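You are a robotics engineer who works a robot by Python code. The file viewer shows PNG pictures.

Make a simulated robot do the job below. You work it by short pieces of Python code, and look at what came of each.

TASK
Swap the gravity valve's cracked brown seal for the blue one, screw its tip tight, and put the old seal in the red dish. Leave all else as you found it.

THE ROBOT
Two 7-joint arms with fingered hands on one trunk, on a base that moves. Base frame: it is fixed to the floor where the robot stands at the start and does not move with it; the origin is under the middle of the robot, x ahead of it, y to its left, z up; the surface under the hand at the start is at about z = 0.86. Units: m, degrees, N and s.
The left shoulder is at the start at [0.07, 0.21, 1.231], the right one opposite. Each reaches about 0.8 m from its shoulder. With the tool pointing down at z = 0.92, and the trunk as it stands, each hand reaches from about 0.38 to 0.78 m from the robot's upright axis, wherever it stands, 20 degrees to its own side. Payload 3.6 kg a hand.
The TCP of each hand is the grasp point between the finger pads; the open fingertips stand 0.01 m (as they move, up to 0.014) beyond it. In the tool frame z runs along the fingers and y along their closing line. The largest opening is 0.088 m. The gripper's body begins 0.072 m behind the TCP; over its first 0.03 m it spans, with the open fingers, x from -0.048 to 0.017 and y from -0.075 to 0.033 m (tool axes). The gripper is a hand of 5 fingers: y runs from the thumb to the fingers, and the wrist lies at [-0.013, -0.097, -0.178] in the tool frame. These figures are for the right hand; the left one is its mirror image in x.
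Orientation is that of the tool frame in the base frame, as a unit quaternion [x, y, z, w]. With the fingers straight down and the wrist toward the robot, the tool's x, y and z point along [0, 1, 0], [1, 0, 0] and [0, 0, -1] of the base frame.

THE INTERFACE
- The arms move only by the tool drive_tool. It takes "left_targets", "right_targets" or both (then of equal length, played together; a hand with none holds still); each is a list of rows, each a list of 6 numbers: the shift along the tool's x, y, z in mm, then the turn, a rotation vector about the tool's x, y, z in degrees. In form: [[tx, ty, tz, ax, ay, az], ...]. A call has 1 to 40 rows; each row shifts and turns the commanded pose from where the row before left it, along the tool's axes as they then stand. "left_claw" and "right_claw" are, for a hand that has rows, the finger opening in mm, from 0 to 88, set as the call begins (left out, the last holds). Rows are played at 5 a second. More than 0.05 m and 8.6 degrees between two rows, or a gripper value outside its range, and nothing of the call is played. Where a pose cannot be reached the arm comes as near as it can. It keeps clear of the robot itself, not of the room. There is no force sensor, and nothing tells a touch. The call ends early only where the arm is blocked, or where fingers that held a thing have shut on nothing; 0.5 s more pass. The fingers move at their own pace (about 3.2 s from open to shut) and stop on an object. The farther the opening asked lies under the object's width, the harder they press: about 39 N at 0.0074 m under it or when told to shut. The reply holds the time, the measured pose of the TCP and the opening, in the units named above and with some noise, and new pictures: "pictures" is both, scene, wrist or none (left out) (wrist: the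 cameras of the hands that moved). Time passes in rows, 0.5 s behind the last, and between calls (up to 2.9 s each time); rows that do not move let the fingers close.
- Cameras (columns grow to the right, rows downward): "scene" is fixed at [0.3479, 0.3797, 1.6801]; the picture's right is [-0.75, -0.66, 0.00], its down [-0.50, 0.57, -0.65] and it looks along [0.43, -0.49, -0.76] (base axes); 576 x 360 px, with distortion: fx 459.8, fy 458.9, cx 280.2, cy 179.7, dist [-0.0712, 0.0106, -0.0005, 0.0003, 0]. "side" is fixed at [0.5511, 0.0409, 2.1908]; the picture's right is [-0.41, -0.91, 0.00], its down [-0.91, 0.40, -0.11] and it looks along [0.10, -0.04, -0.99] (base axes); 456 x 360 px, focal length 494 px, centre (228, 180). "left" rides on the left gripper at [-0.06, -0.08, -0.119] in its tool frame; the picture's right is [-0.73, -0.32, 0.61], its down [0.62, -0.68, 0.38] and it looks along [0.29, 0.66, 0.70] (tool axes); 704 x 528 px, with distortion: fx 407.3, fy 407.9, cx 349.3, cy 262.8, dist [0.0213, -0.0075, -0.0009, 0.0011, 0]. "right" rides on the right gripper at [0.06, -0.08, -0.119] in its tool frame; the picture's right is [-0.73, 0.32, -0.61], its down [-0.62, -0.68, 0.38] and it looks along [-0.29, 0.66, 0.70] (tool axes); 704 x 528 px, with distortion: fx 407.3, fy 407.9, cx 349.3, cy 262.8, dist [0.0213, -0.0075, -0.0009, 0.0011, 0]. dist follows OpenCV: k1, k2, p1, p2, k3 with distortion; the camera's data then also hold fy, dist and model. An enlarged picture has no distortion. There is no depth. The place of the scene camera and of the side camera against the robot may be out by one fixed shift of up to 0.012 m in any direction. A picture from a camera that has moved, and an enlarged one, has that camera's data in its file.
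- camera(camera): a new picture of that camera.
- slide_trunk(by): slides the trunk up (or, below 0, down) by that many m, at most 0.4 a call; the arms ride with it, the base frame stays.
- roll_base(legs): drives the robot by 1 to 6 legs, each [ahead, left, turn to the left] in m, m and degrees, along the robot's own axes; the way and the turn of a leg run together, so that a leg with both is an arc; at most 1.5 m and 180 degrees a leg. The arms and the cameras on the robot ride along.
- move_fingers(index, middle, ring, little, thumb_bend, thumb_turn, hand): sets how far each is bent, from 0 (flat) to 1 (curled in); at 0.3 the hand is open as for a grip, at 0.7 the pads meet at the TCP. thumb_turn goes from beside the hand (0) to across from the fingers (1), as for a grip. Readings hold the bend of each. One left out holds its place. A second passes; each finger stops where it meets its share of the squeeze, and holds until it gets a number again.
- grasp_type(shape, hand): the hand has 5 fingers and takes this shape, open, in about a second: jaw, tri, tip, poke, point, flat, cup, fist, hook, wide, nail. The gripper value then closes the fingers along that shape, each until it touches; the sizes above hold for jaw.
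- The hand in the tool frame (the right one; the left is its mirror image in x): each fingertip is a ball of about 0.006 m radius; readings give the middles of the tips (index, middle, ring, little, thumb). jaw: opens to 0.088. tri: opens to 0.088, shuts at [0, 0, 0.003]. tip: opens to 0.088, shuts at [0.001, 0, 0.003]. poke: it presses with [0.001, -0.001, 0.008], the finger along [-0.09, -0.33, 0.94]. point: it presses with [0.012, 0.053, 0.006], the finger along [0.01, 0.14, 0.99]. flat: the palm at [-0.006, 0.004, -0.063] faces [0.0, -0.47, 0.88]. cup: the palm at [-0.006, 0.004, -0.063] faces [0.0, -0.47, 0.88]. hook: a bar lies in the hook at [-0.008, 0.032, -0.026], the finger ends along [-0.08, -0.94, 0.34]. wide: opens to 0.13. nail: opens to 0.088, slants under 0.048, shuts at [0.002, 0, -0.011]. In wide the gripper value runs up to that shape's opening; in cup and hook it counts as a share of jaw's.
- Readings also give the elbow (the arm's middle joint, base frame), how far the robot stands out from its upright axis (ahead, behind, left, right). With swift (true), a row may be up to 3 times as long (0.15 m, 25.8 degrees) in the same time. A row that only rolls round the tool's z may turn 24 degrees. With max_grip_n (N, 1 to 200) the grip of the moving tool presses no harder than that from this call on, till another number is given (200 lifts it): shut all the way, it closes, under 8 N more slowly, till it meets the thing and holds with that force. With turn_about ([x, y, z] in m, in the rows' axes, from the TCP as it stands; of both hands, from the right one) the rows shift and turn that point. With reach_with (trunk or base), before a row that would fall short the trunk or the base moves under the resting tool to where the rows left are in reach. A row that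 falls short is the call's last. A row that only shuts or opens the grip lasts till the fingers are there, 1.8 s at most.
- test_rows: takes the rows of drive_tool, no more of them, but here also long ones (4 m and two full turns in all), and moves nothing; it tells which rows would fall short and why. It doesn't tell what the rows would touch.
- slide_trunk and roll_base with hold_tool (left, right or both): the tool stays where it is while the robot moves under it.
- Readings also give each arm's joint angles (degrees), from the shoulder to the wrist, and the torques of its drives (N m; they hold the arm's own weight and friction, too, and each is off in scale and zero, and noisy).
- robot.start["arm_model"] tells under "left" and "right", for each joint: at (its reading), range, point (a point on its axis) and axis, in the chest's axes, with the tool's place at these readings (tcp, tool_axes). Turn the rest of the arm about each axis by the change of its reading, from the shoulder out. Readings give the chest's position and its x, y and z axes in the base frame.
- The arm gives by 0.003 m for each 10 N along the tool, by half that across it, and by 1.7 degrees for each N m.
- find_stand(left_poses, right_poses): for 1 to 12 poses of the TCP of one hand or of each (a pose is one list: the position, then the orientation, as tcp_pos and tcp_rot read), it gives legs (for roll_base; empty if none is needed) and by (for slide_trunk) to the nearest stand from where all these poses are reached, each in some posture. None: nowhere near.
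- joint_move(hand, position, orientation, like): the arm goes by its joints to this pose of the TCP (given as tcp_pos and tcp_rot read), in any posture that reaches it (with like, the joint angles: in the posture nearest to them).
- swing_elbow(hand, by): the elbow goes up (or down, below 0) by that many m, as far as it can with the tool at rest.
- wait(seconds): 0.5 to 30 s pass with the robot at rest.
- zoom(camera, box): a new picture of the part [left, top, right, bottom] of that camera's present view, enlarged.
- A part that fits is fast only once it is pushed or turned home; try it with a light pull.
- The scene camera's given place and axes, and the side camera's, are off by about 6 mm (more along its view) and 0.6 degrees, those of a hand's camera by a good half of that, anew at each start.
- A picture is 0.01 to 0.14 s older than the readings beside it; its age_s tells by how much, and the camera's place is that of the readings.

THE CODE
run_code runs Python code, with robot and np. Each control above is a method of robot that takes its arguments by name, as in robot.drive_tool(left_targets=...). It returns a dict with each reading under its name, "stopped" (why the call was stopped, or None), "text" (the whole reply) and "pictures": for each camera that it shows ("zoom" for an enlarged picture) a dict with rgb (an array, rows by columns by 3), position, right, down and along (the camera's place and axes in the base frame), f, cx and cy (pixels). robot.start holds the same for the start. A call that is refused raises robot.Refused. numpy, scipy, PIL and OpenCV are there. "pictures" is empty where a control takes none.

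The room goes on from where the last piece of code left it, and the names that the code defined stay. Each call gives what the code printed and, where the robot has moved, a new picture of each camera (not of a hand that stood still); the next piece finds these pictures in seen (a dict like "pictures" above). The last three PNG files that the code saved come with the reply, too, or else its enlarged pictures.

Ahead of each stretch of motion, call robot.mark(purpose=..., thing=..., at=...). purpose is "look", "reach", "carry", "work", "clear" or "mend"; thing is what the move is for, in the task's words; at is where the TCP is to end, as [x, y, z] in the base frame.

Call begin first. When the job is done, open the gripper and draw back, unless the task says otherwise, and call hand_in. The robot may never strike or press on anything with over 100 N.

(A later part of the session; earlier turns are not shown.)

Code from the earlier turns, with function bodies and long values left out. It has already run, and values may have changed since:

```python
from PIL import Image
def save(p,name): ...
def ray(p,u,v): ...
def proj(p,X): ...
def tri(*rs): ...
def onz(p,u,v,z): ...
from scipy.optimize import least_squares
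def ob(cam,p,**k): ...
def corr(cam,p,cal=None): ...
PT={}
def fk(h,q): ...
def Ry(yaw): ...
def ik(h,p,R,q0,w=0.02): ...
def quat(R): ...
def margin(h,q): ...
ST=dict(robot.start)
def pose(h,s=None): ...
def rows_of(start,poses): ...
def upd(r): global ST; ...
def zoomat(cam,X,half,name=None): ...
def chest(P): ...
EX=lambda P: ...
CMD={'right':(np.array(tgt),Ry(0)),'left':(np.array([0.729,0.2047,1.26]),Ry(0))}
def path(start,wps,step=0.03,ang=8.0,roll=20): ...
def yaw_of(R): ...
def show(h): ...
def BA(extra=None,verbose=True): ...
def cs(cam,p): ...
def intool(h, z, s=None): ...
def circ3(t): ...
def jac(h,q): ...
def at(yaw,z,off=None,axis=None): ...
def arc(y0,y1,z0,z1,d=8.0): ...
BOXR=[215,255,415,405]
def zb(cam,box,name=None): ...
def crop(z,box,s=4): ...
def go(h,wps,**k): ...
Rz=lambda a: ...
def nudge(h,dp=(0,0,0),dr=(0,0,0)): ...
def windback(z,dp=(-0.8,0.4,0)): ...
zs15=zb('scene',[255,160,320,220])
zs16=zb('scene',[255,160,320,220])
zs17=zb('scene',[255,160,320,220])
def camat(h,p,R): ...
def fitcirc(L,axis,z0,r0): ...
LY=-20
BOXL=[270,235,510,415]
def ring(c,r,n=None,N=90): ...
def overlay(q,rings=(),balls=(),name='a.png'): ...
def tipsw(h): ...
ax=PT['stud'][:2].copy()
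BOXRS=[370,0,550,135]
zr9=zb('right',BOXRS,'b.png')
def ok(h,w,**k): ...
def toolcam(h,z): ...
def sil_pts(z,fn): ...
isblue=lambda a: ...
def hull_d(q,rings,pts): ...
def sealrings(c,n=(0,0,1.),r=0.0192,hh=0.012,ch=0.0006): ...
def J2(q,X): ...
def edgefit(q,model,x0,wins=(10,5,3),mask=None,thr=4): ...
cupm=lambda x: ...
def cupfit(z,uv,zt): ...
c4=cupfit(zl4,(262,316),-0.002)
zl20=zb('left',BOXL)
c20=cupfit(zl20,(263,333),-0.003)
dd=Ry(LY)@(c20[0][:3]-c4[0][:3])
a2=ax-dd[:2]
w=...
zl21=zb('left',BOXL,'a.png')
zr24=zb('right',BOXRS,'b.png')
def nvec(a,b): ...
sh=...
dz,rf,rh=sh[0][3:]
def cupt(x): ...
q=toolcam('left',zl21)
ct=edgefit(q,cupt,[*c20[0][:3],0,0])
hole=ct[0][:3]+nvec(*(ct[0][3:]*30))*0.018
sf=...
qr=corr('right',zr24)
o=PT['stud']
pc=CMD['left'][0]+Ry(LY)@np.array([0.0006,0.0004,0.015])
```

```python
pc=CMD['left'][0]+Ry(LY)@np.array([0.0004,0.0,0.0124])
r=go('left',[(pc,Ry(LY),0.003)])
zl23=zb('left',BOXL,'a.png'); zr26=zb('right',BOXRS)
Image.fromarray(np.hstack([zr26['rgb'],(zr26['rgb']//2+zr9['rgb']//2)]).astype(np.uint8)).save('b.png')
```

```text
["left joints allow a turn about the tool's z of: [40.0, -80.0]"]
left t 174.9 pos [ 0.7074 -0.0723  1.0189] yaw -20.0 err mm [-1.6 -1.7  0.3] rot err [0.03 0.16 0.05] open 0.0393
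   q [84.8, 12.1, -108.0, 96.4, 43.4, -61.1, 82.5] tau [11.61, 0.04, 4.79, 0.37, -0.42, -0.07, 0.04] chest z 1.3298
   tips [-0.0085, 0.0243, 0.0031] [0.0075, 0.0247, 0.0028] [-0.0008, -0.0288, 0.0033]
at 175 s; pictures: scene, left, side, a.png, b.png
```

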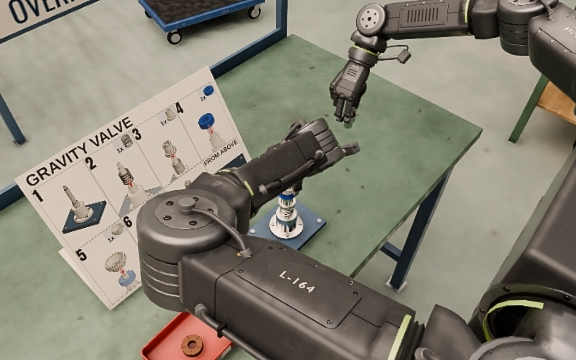

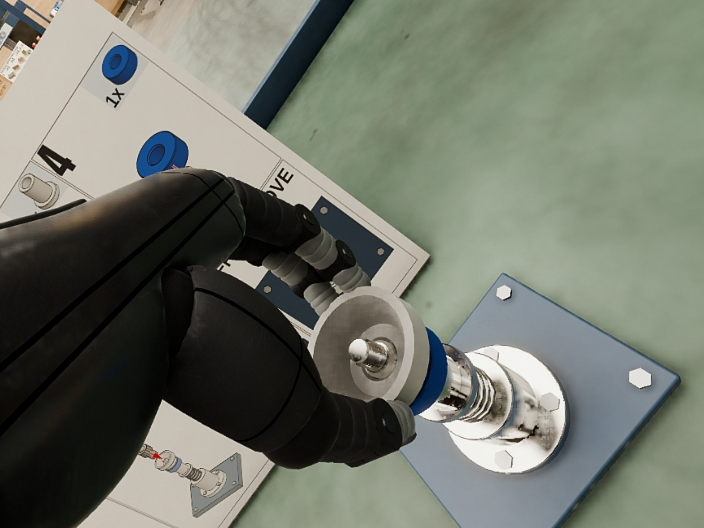

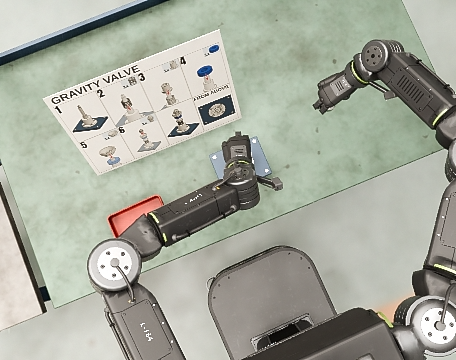

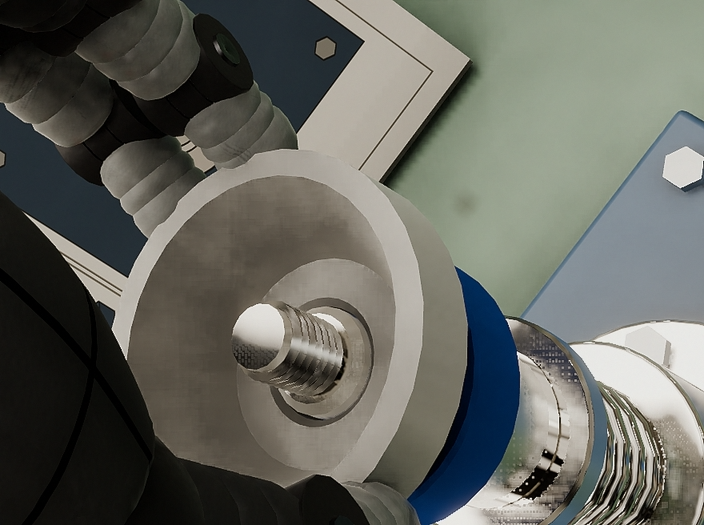

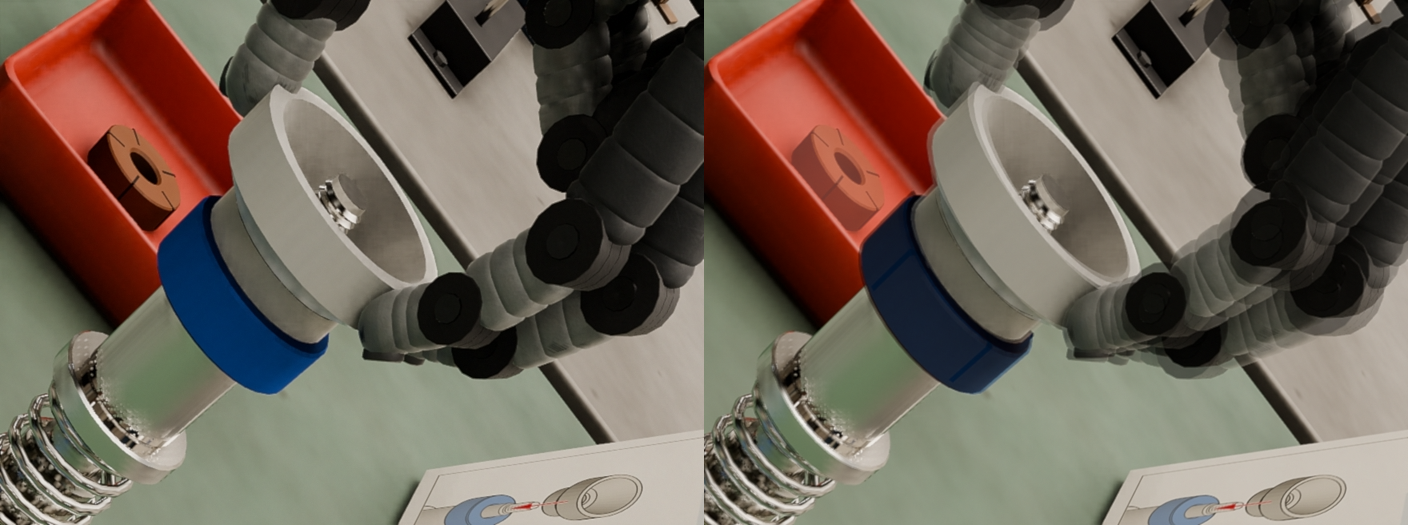

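```python
LP=[0.74,0.19,1.04]
print(proj(camat('left',LP,Ry(-92)),[[*ax,1.0],[*ax,1.03],[*ax,1.08]]).round())
nudge('right',(-1.5,1.5,3.5))
wl0=[([*pc[:2],1.06],Ry(LY),0.014)]
wl=[([0.72,0.04,1.065],Ry(-48),0.03),(LP,Ry(-92),0.03)]
wr=[([0.73,-0.28,1.04],Ry(100),0.016),([0.715,-0.13,1.075],Ry(118),0.03),(at(128,1.064)[0],Ry(128),0.016)]
ok('left',wl0+wl); 
robot.mark(purpose='clear',thing="valve's cup",at=[*pc[:2],1.06])
r=go('left',wl0,claw=62,pre=1)
zr27=zb('right',BOXRS)
P=path(CMD['left'],wl);Q=path(CMD['right'],wr);n=max(len(P),len(Q));P+=[P[-1]]*(n-len(P));Q+=[Q[-1]]*(n-len(Q))
t=robot.test_rows(left_targets=rows_of(CMD['left'],P),right_targets=rows_of(CMD['right'],Q))['text']; assert t.startswith('every'),t
robot.mark(purpose='carry',thing="gravity valve's tip",at=[*ax,1.045])
r=go('right',wr,other=wl,post=1); show('left')
zt2=zb('right',BOXR,'a.png'); zl24=zoomat('left',[*ax,1.045],48,'b.png'); zt2s=zb('scene',[250,140,325,215],'c.png')
```

```text
[[306.  84.]
 [279.  58.]
 [226.   4.]]
["left joints allow a turn about the tool's z of: [120.0, -80.0]"]
left t 177.2 pos [ 0.7104 -0.0725  1.0586] yaw -20.0 err mm [ 1.4 -1.9 -1.4] rot err [0.12 0.23 0.05] open 0.0628
   q [88.4, 13.2, -104.9, 99.0, 48.1, -64.0, 80.3] tau [13.24, 0.74, 6.62, 0.83, -0.52, 0.03, 0.01] chest z 1.3298
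   tips [-0.0083, 0.0359, 0.0037] [0.007, 0.0372, 0.0032] [0.0002, -0.0385, 0.0031]
["left joints allow a turn about the tool's z of: [30.0, -40.0]", "right joints allow a turn about the tool's z of: [60.0, -20.0]"]
right t 181.6 pos [ 0.7101 -0.0702  1.0603] yaw 127.9 err mm [ 1.6 -0.8 -3.7] rot err [ 0.11  0.04 -0.08] open 0.0196
   q [87.6, 26.0, -103.7, 71.4, 130.9, -73.7, -93.4] tau [14.44, 0.25, 5.57, -0.02, 0.4, 0.02, 0.1] chest z 1.3319
   tips [0.0071, 0.016, 0.003] [-0.0069, 0.0154, 0.0037] [0.0001, -0.016, 0.0016]
left t 181.6 pos [0.7391 0.1903 1.0375] yaw -92.1 err mm [-0.9  0.3 -2.5] rot err [ 0.01  0.34 -0.06] open 0.0628
   q [81.0, 46.3, -96.8, 78.0, 123.2, -60.5, -73.7] tau [12.6, 0.72, 6.34, 0.41, 0.28, 0.14, 0.01] chest z 1.3319
   tips [-0.0077, 0.0366, 0.0047] [0.007, 0.0372, 0.0032] [0.0002, -0.0385, 0.0031]
at 182 s; pictures: scene, right, left, side, a.png, b.png, c.png
```

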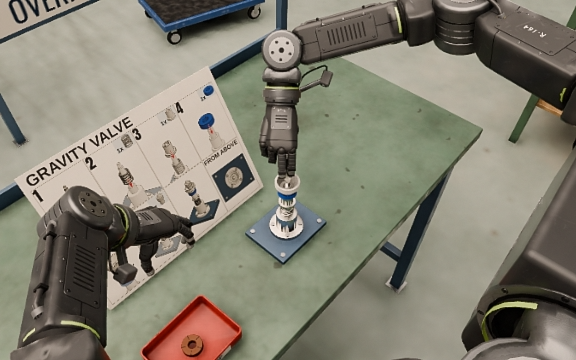

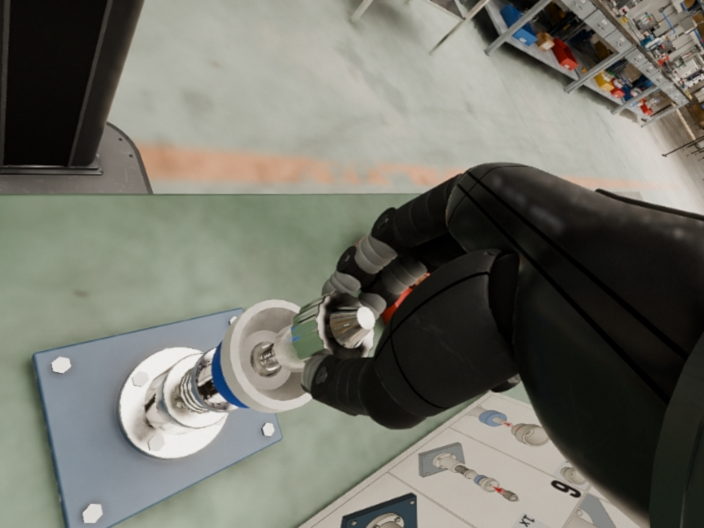

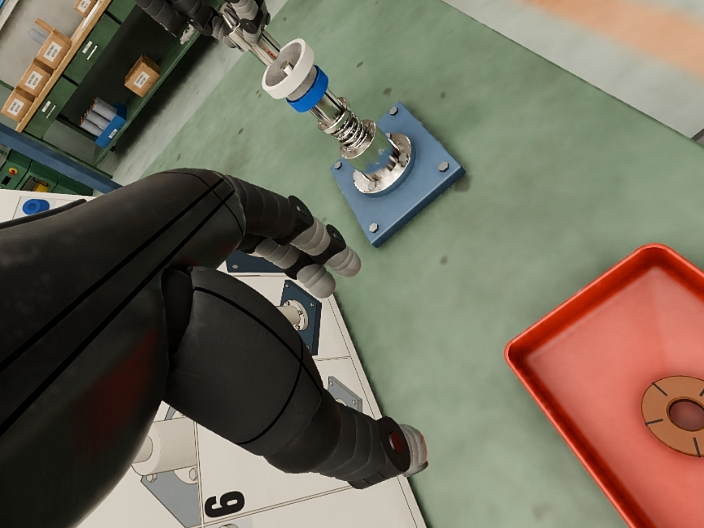

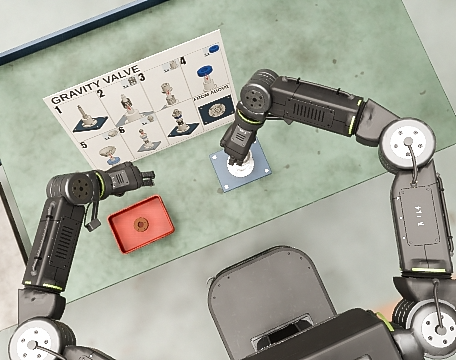

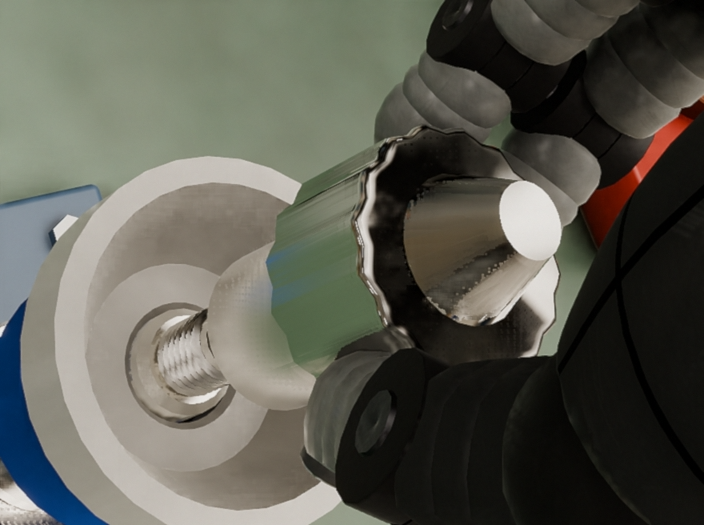

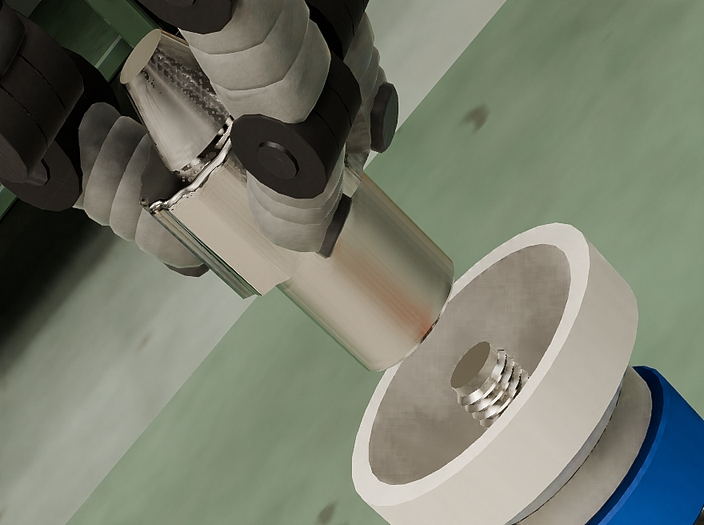

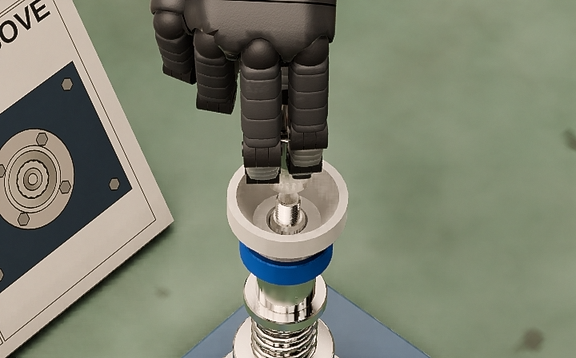

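```python
S=PT['stud'].copy()
def shift_to(q,X,uv):
    o,d=ray(q,*uv); t=(X-o)@d; q=dict(q); q['position']=q['position']+(X-(o+d*t)); return q
ql=shift_to(corr('left',zl24),S,(471,365)); qs=shift_to(corr('scene',zt2s),S,(288.5,196.5))
cupb=lambda x:[ring(x[:3],0.024),ring(x[:3],0.0204)]
cl=edgefit(ql,cupb,[*ax,1.0215]); csn=edgefit(qs,cupb,[*ax,1.0215],wins=(4,3,2)); print(cl,csn)
CC,e=tri((ql['position'],(cl[0]-ql['position'])/np.linalg.norm(cl[0]-ql['position'])),(qs['position'],(csn[0]-qs['position'])/np.linalg.norm(csn[0]-qs['position']))); print('cup',CC,e)
def rcam(z,uv):
    q=corr('right',z); cr=edgefit(q,lambda x:cupb(x)+[ring(x[:3]-[0,0,dz],rf),ring(x[:3]-[0,0,dz],rh)],onz(q,*uv,1.0215),wins=(12,6,3,2),mask=lambda k,u:not(u[0]>205 and 180<u[1]<415 or u[0]>300))
    print('cup by right',cr); d=cr[0]-q['position']; return shift_to(q,CC,proj(q,cr[0])[0])
qr=rcam(zt2,(226,343))
def tipmodel(x):
    n=nvec(x[3]*30,x[4]*30); b=x[:3]; return n,b,[ring(b,x[5],n),ring(b+n*0.02,x[5],n)]
def tipfit(views,x0):
    def f(y):
        x=(y-50)/1000+x0; n,b,rg=tipmodel(x); res=[]
        for q,top,pts in views:
            if top is not None: res+=list(proj(q,b+n*x[6])[0]-top)
            res+=list(hull_d(q,rg,pts))
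        return np.array(res)
    s=least_squares(f,np.full(7,50.),diff_step=0.001); x=(s.x-50)/1000+x0; print('res',s.fun.round(1)); return x
x=tipfit([(ql,(141,56),[(285,295),(371,370),(366,175),(452,262),(420,342),(441,312),(395,365)]),(qr,(530.5,220.5),[(208,325),(215,290),(235,262),(215,365),(245,398),(290,410)]),(qs,None,[(290,199)])],np.array([*ax,1.03,0,0,0.01,0.047]))
print('bottom-stud',(x[:3]-S)*1000,'tilt',np.degrees(x[3:5]*30),'r,L',x[5:]); 
n,b,rg=tipmodel(x); overlay(ql,rg+cupb(CC),name='a.png'); overlay(qr,rg+cupb(CC)+[ring(S,0.004),ring(S-[0,0,.0115],0.007)],name='b.png'); overlay(qs,rg+cupb(CC),name='c.png')
```

```text
(array([ 0.7071, -0.0696,  1.022 ]), np.float64(0.24811684778900422), 174) (array([ 0.7056, -0.0672,  1.0252]), np.float64(0.25472967474578667), 176)
cup [ 0.7072 -0.0693  1.0222] [0.0001, 0.0001]
cup by right (array([ 0.7086, -0.0695,  1.022 ]), np.float64(0.47357833510944014), 214)
res [-0.4  0.4 -0.   2.1  0.1 -0.2  0.3  0.6 -0.5 -0.2 -0.4  1.   1.7 -0.3 -2.  -0.2 -0.6 -5.2]
bottom-stud [ 1.3691 -0.6669 11.0524] tilt [0.4857 2.0573] r,L [0.0094 0.0456]
at 182 s; pictures: a.png, b.png, c.png
```

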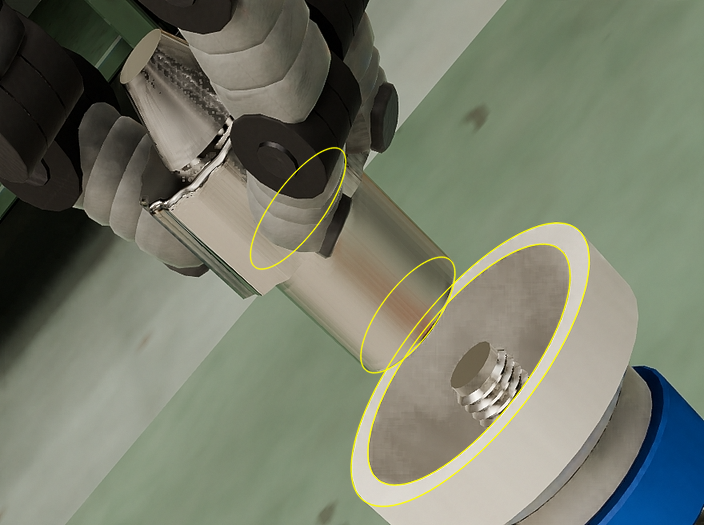

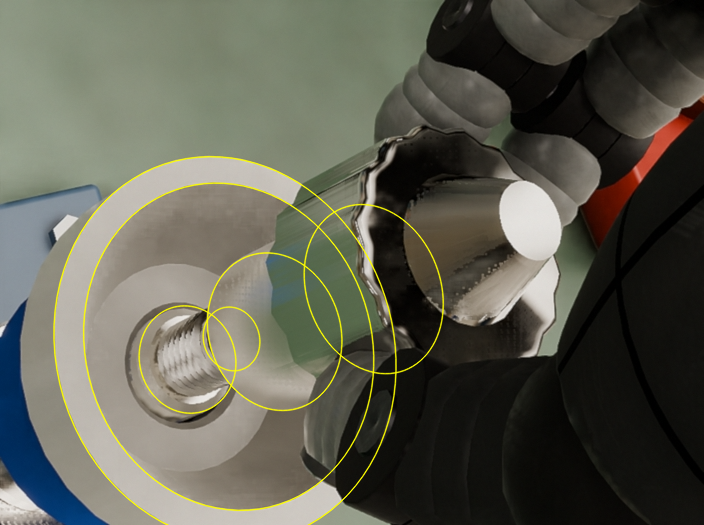

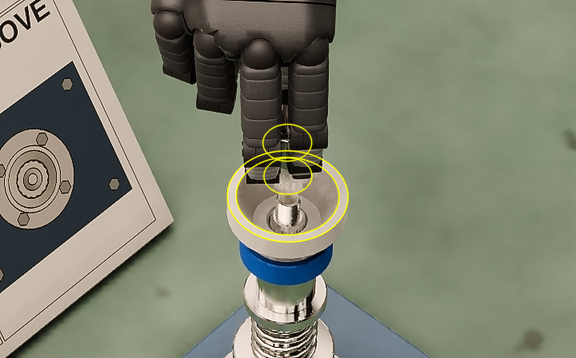

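```python
pt=CMD['right'][0]+np.array([-0.0014,0.0005,-0.009])
r=go('right',[(pt,Ry(128),0.004)])
zt3=zb('right',BOXR,'a.png'); BOXLS=[205,5,345,110]; zl25=zb('left',BOXLS,'b.png'); zt3s=zb('scene',[255,160,320,220],'c.png')
```

```text
["right joints allow a turn about the tool's z of: [60.0, -20.0]"]
right t 182.6 pos [ 0.7096 -0.0701  1.0514] yaw 127.9 err mm [ 2.5 -1.2 -3.6] rot err [ 0.11  0.04 -0.08] open 0.0194
   q [86.6, 26.0, -103.7, 71.5, 130.3, -73.0, -93.6] tau [14.03, 0.49, 5.44, 0.03, 0.35, 0.05, 0.06] chest z 1.3319
   tips [0.0071, 0.016, 0.003] [-0.0069, 0.0154, 0.0037] [0.0004, -0.0171, 0.0025]
at 183 s; pictures: scene, right, side, a.png, b.png, c.png
```

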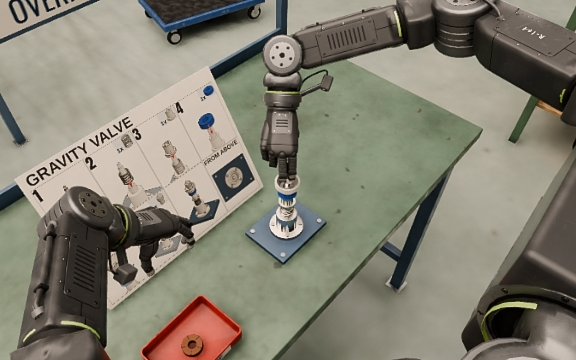

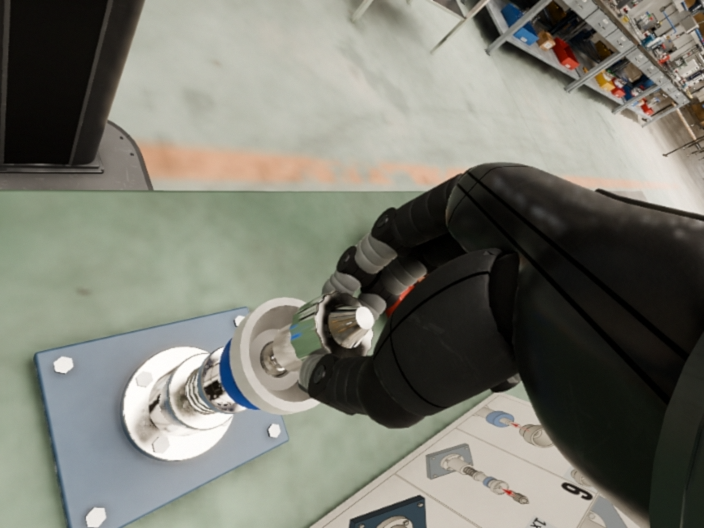

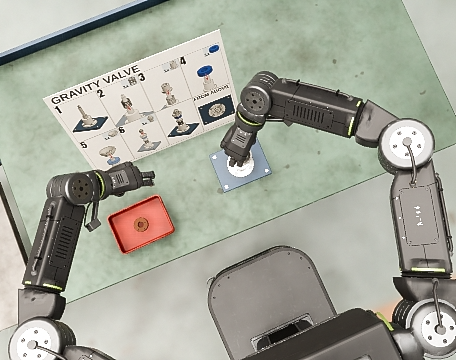

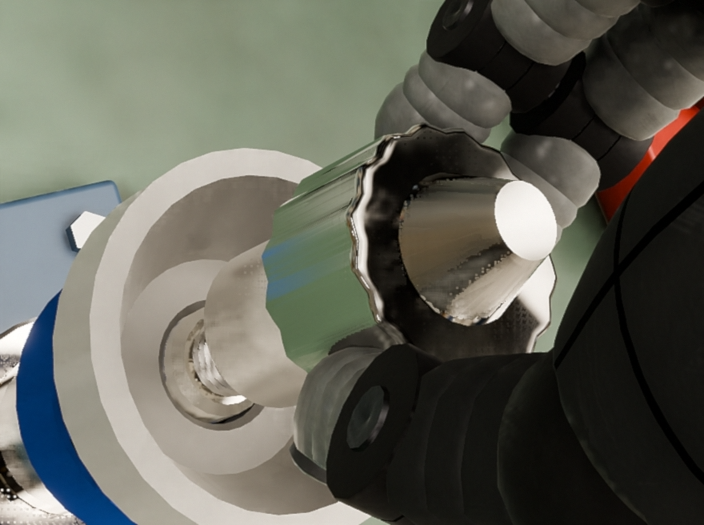

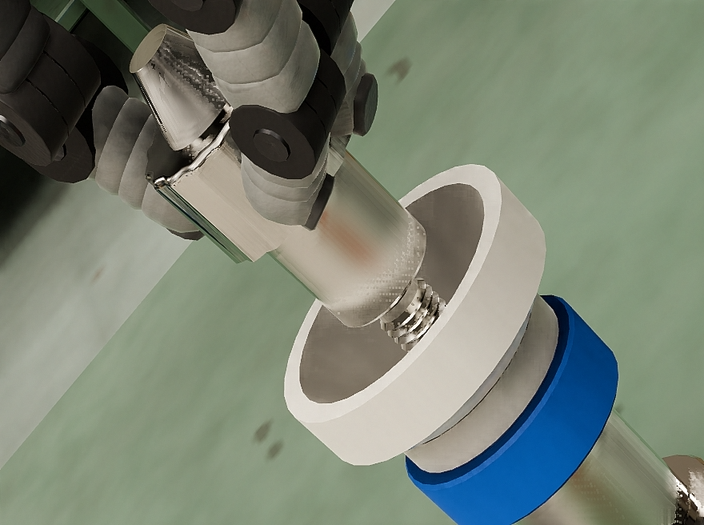

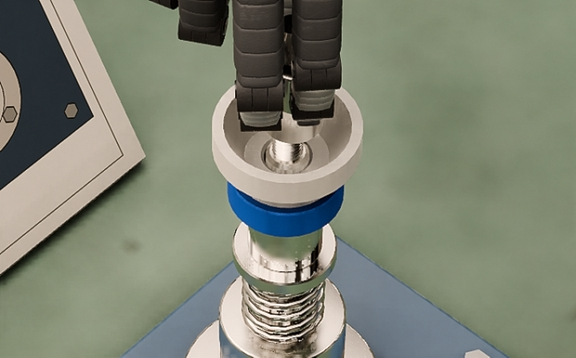

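```python
def lcam(z):
    q=corr('left',z); q=shift_to(q,CC,(394,292)); c=edgefit(q,cupb,CC,mask=lambda k,u:not(300<u[0]<430 and 190<u[1]<310)); print(c)
    return shift_to(q,CC,proj(q,c[0])[0])
ql=lcam(zl25); qr=rcam(zt3,(261,340)); qs2=dict(qs); qs2.update({k:zt3s[k] for k in('f','cx','cy','rgb')})
x=tipfit([(ql,(149,49),[(274,262),(338,320),(350,156),(422,224),(362,327),(395,304),(422,265)]),(qr,(526,220),[(204,322),(211,287),(231,259),(211,362),(241,395),(285,407)]),(qs2,None,[(290,143),(314,134)])],np.array([*ax,1.023,0,0,0.01,0.046]))
print('bottom-stud',(x[:3]-S)*1000,'tilt',np.degrees(x[3:5]*30),'r,L',x[5:]); 
n,b,rg=tipmodel(x); overlay(ql,rg+cupb(CC),name='a.png'); overlay(qs2,rg+cupb(CC),name='c.png')
```

```text
(array([ 0.7079, -0.0694,  1.0226]), np.float64(0.233637712484863), 144)
cup by right (array([ 0.7075, -0.0711,  1.0211]), np.float64(0.48844852737545935), 183)
res [-0.2  0.2 -1.6 -0.6  1.9 -1.4  0.8 -0.2 -1.   0.2  0.4  0.6  0.9 -0.9 -1.9  0.6  1.3  0.6  1.8]
bottom-stud [-0.7446 -0.7818  2.5438] tilt [0.8389 1.6178] r,L [0.0095 0.0455]
at 183 s; pictures: a.png, c.png
```

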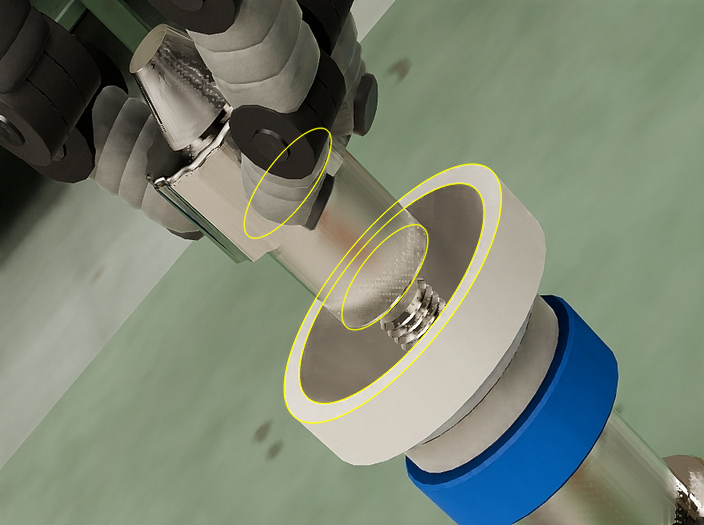

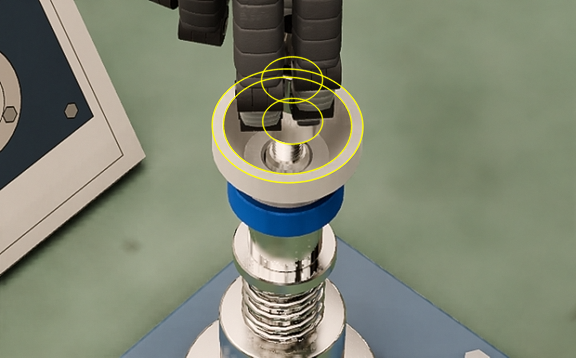

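```python
p0=CMD['right'][0]
r=go('right',[(p0+[0.0006,0.0005,-0.001],Ry(128)),(p0+[0.0006,0.0005,-0.0088],Ry(128),0.002)])
zt4=zb('right',BOXR,'a.png'); zl26=zb('left',BOXLS,'b.png'); zt4s=zb('scene',[255,160,320,220])
Image.fromarray(np.hstack([crop(z,(230,20,350,190),3) for z in (zs16,zs17,zt4s)])).save('c.png')
QL=ql
for h_ in (0,3,6.2,9): print(h_,proj(QL,PT['top']+[0,0,h_/1000]))
```

```text
["right joints allow a turn about the tool's z of: [60.0, -20.0]"]
right t 183.9 pos [ 0.7084 -0.0685  1.0436] yaw 127.9 err mm [ 0.7 -0.1 -2.6] rot err [ 0.15 -0.07 -0.08] open 0.0194
   q [85.7, 25.8, -103.7, 71.1, 129.9, -72.5, -94.0] tau [12.67, 0.34, 4.56, 0.56, 0.41, -0.3, 0.09] chest z 1.332
   tips [0.0071, 0.016, 0.003] [-0.0071, 0.0135, 0.003] [0.0004, -0.0171, 0.0025]
0 [[224.2094 125.4864]]
3 [[208.0889 109.4071]]
6.2 [[190.6437  92.0066]]
9 [[175.163   76.5655]]
at 184 s; pictures: scene, right, side, a.png, b.png, c.png
```

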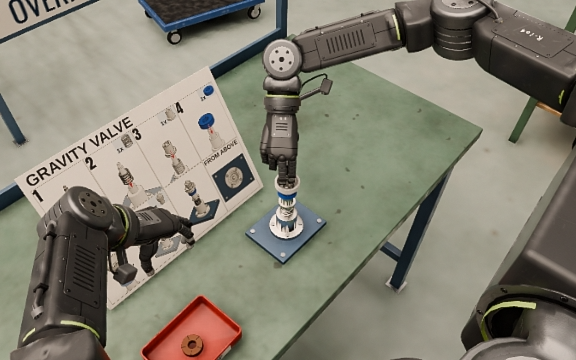

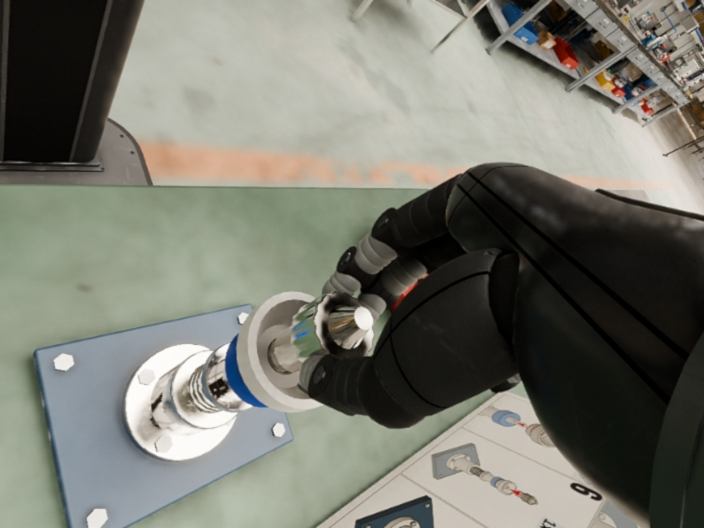

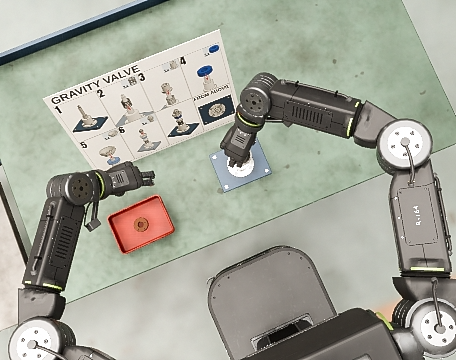

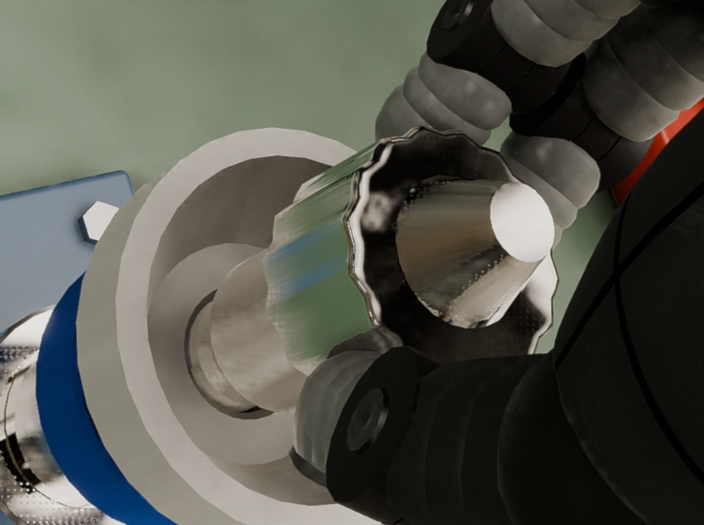

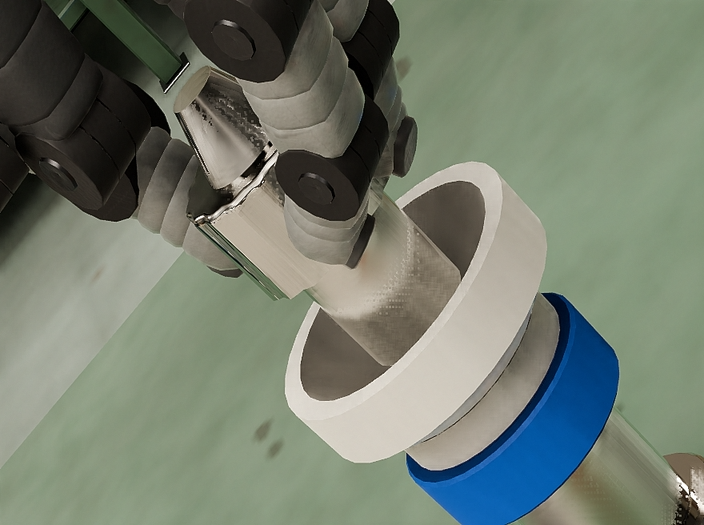

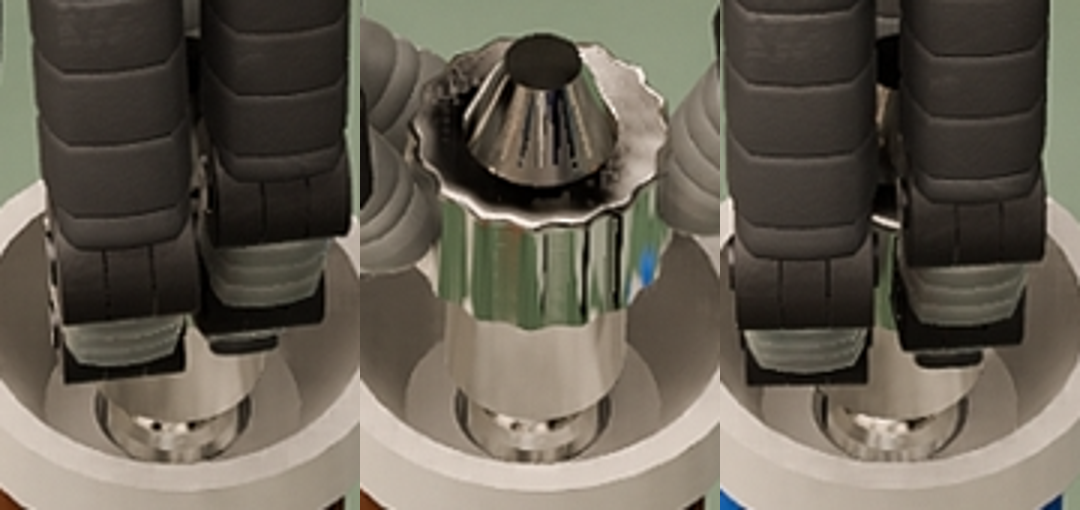

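```python
CMD['right']=(np.array([0.7085,-0.0691,1.0428]),Ry(128))
robot.mark(purpose='work',thing="gravity valve's tip (screw tight)",at=[*ax,1.039])
r=go('right',arc(128,36,1.0428,1.0420))
zi1=zb('scene',[255,160,320,220]); print(circ3(ST['right_fingertips']))
w=arc(36,-56,1.0420,1.0415); ok('right',w)
r=go('right',w); print(circ3(ST['right_fingertips']))
zl27=zb('left',BOXLS,'b.png'); zt5=zb('right',BOXR,'a.png')
Image.fromarray(np.hstack([crop(z,(230,20,350,190),3) for z in (zs15,zs17,zi1)])).save('c.png')
```

```text
["right joints allow a turn about the tool's z of: [140.0, -10.0]"]
right t 186.9 pos [ 0.7073 -0.0722  1.0421] yaw 35.9 err mm [ 0.5 -0.8  0.1] rot err [-0.16 -0.31 -0.1 ] open 0.0198
   q [98.8, 37.5, -121.7, 111.2, 50.5, -37.6, 60.7] tau [10.45, -0.26, 4.32, -0.1, -0.16, 0.06, 0.03] chest z 1.3307
   tips [0.0071, 0.016, 0.003] [-0.0087, 0.0146, 0.0026] [-0.0001, -0.0173, 0.0019]
(array([ 0.5569, -0.0137]), np.float64(17.298821801916635))
["right joints allow a turn about the tool's z of: [40.0, -100.0]"]
right t 189.8 pos [ 0.7056 -0.0706  1.0436] yaw -55.8 err mm [ 0.7 -1.   2.1] rot err [-0.19 -0.18  0.19] open 0.0198
   q [105.9, 6.4, -129.7, 97.3, 79.1, -81.2, 146.7] tau [12.42, 0.74, 4.05, -1.6, -0.42, -0.13, 0.16] chest z 1.3304
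   tips [0.0071, 0.016, 0.003] [-0.008, 0.0144, 0.0039] [-0.0001, -0.0173, 0.0019]
(array([ 1.1762, -0.1476]), np.float64(17.19985001134334))
at 190 s; pictures: scene, right, side, b.png, a.png, c.png
```

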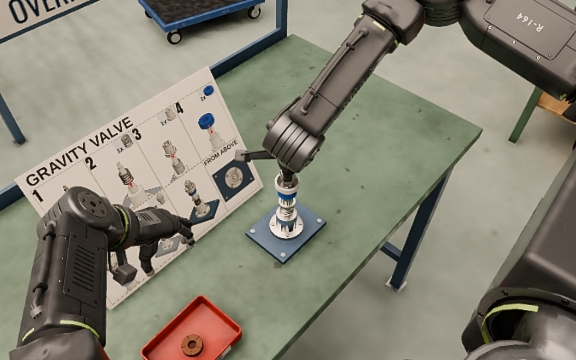

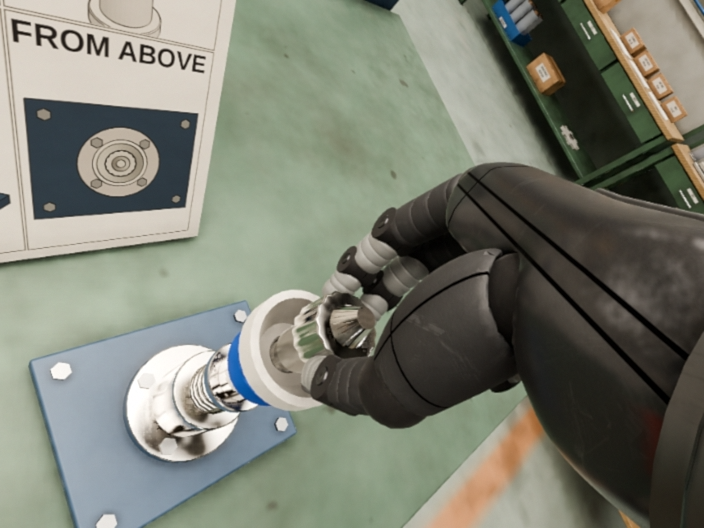

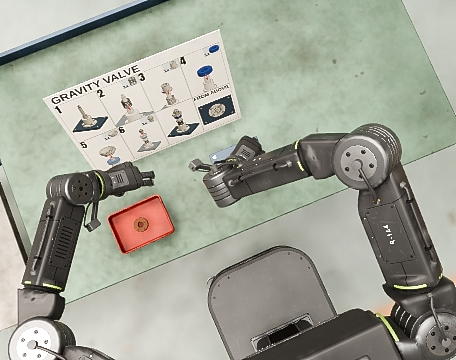

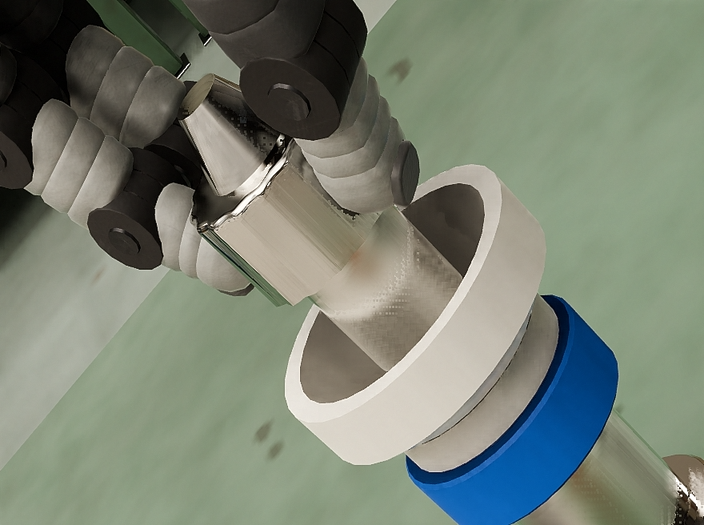

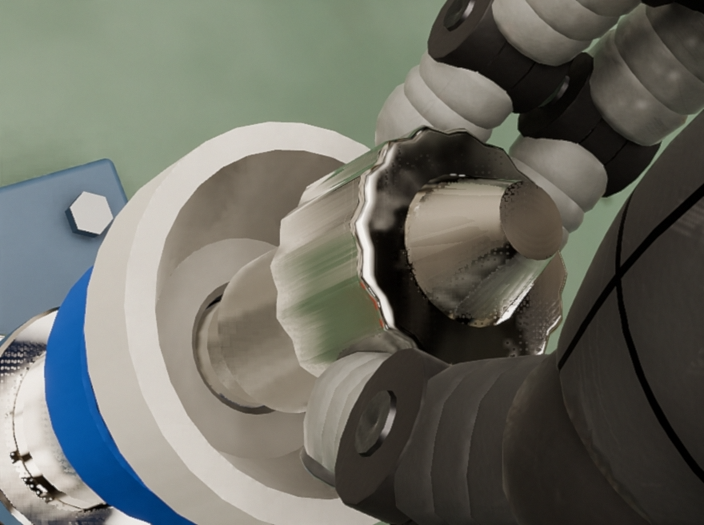

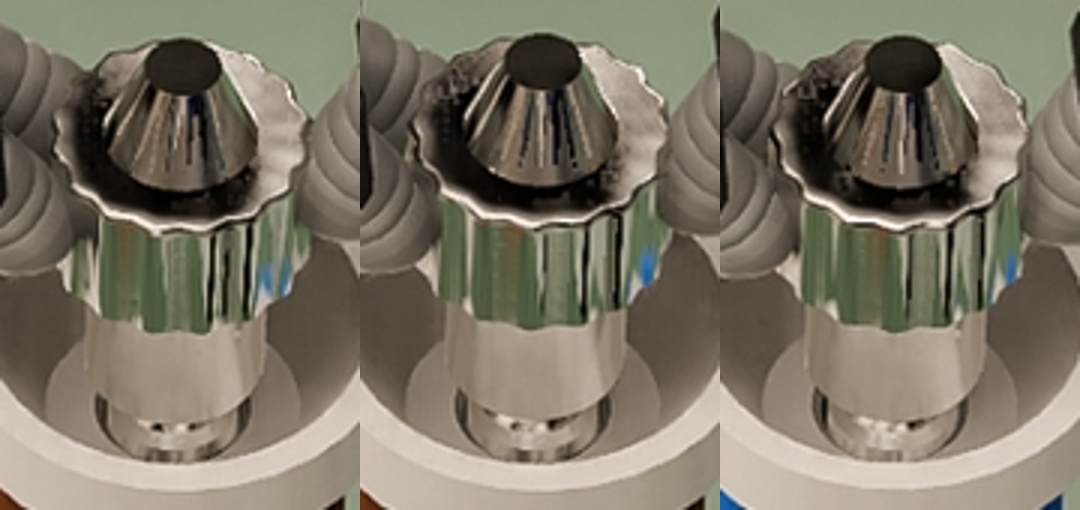

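```python
TOT=184
def windfwd(z,grip=12,y1=132):
    pc=at(y1,z)[0]; w=[(pc,Ry(-48)),(pc,Ry(52)),(pc,Ry(y1))]
    ok('right',w+arc(y1,-56,z,z-0.001))
    go('right',w,claw=38,pre=1); e=(pose('right')[0]-pc)*1000
    go('right',[],claw=0,grip=grip,post=1,quiet=True); print('grip',circ3(ST['right_fingertips']),ST['right_opening'])
    assert 0.012<ST['right_opening']<0.028
    return e
def stroke():
    global TOT
    z=1.0385+0.006-TOT/360*0.0015
    e=windfwd(z); nudge('right',np.clip(e*0.3,-1,1))
    go('right',arc(132,-56,z,z-0.001)); TOT+=188; print('TOT',TOT,circ3(ST['right_fingertips']))
    return zb('left',BOXLS)
LS=[zl27]
for i in range(2): LS.append(stroke())
Image.fromarray(np.hstack([crop(z,(150,40,400,330),2) for z in LS[-3:]])).save('b.png'); zt6=zb('right',BOXR,'a.png')
```

```text
["right joints allow a turn about the tool's z of: [60.0, -20.0]"]
right t 193.6 pos [ 0.7081 -0.0703  1.0446] yaw 131.9 err mm [-0.4 -1.   0.9] rot err [-0.15  0.07 -0.06] open 0.0383
   q [85.6, 24.4, -103.3, 68.8, 129.9, -76.0, -97.4] tau [14.72, 0.08, 4.91, -0.21, 0.29, -0.1, 0.1] chest z 1.3296
   tips [0.0076, 0.0248, 0.0029] [-0.0064, 0.025, 0.0039] [-0.0001, -0.026, 0.0021]
["right joints allow a turn about the tool's z of: [60.0, -20.0]"]
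grip (array([ 2.1829, -0.3421]), np.float64(17.252361206275488)) 0.0172
["right joints allow a turn about the tool's z of: [40.0, -100.0]"]
right t 200.9 pos [ 0.7054 -0.0704  1.0429] yaw -56.0 err mm [ 0.5 -0.8  0.2] rot err [ 0.1  -0.33 -0.03] open 0.0181
   q [106.0, 6.3, -129.9, 97.5, 79.2, -80.9, 147.2] tau [13.93, -0.25, 5.53, -1.03, -0.53, 0.15, 0.11] chest z 1.3316
   tips [0.0062, 0.0162, 0.0034] [-0.0071, 0.0142, 0.0041] [0.0, -0.0173, 0.0024]
TOT 372 (array([ 1.8846, -0.3251]), np.float64(17.079236124006215))
["right joints allow a turn about the tool's z of: [60.0, -20.0]"]
right t 204.7 pos [ 0.7085 -0.0682  1.0441] yaw 132.1 err mm [-0.   1.1  1.1] rot err [0.   0.   0.09] open 0.039
   q [86.1, 24.2, -103.7, 69.0, 130.4, -75.8, -97.5] tau [14.7, 0.13, 4.91, -0.22, 0.29, -0.09, 0.06] chest z 1.327
   tips [0.0065, 0.0252, 0.0028] [-0.0076, 0.025, 0.0031] [-0.0003, -0.0264, 0.0019]
["right joints allow a turn about the tool's z of: [60.0, -20.0]"]
grip (array([ 3.1659, -0.1427]), np.float64(17.034753009085044)) 0.0202
["right joints allow a turn about the tool's z of: [40.0, -100.0]"]
right t 211.9 pos [ 0.7039 -0.0706  1.0429] yaw -55.8 err mm [-1.  -1.   0.9] rot err [-0.22 -0.07  0.19] open 0.0195
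   q [106.0, 6.4, -129.6, 97.7, 79.2, -81.4, 147.0] tau [13.1, -0.47, 5.81, -1.26, -0.45, 0.31, 0.16] chest z 1.3309
   tips [0.0077, 0.0168, 0.0024] [-0.008, 0.0142, 0.0038] [-0.0007, -0.0156, 0.0017]
TOT 560 (array([2.2645, 0.9203]), np.float64(16.784193279924075))
at 212 s; pictures: scene, side, b.png, a.png
```

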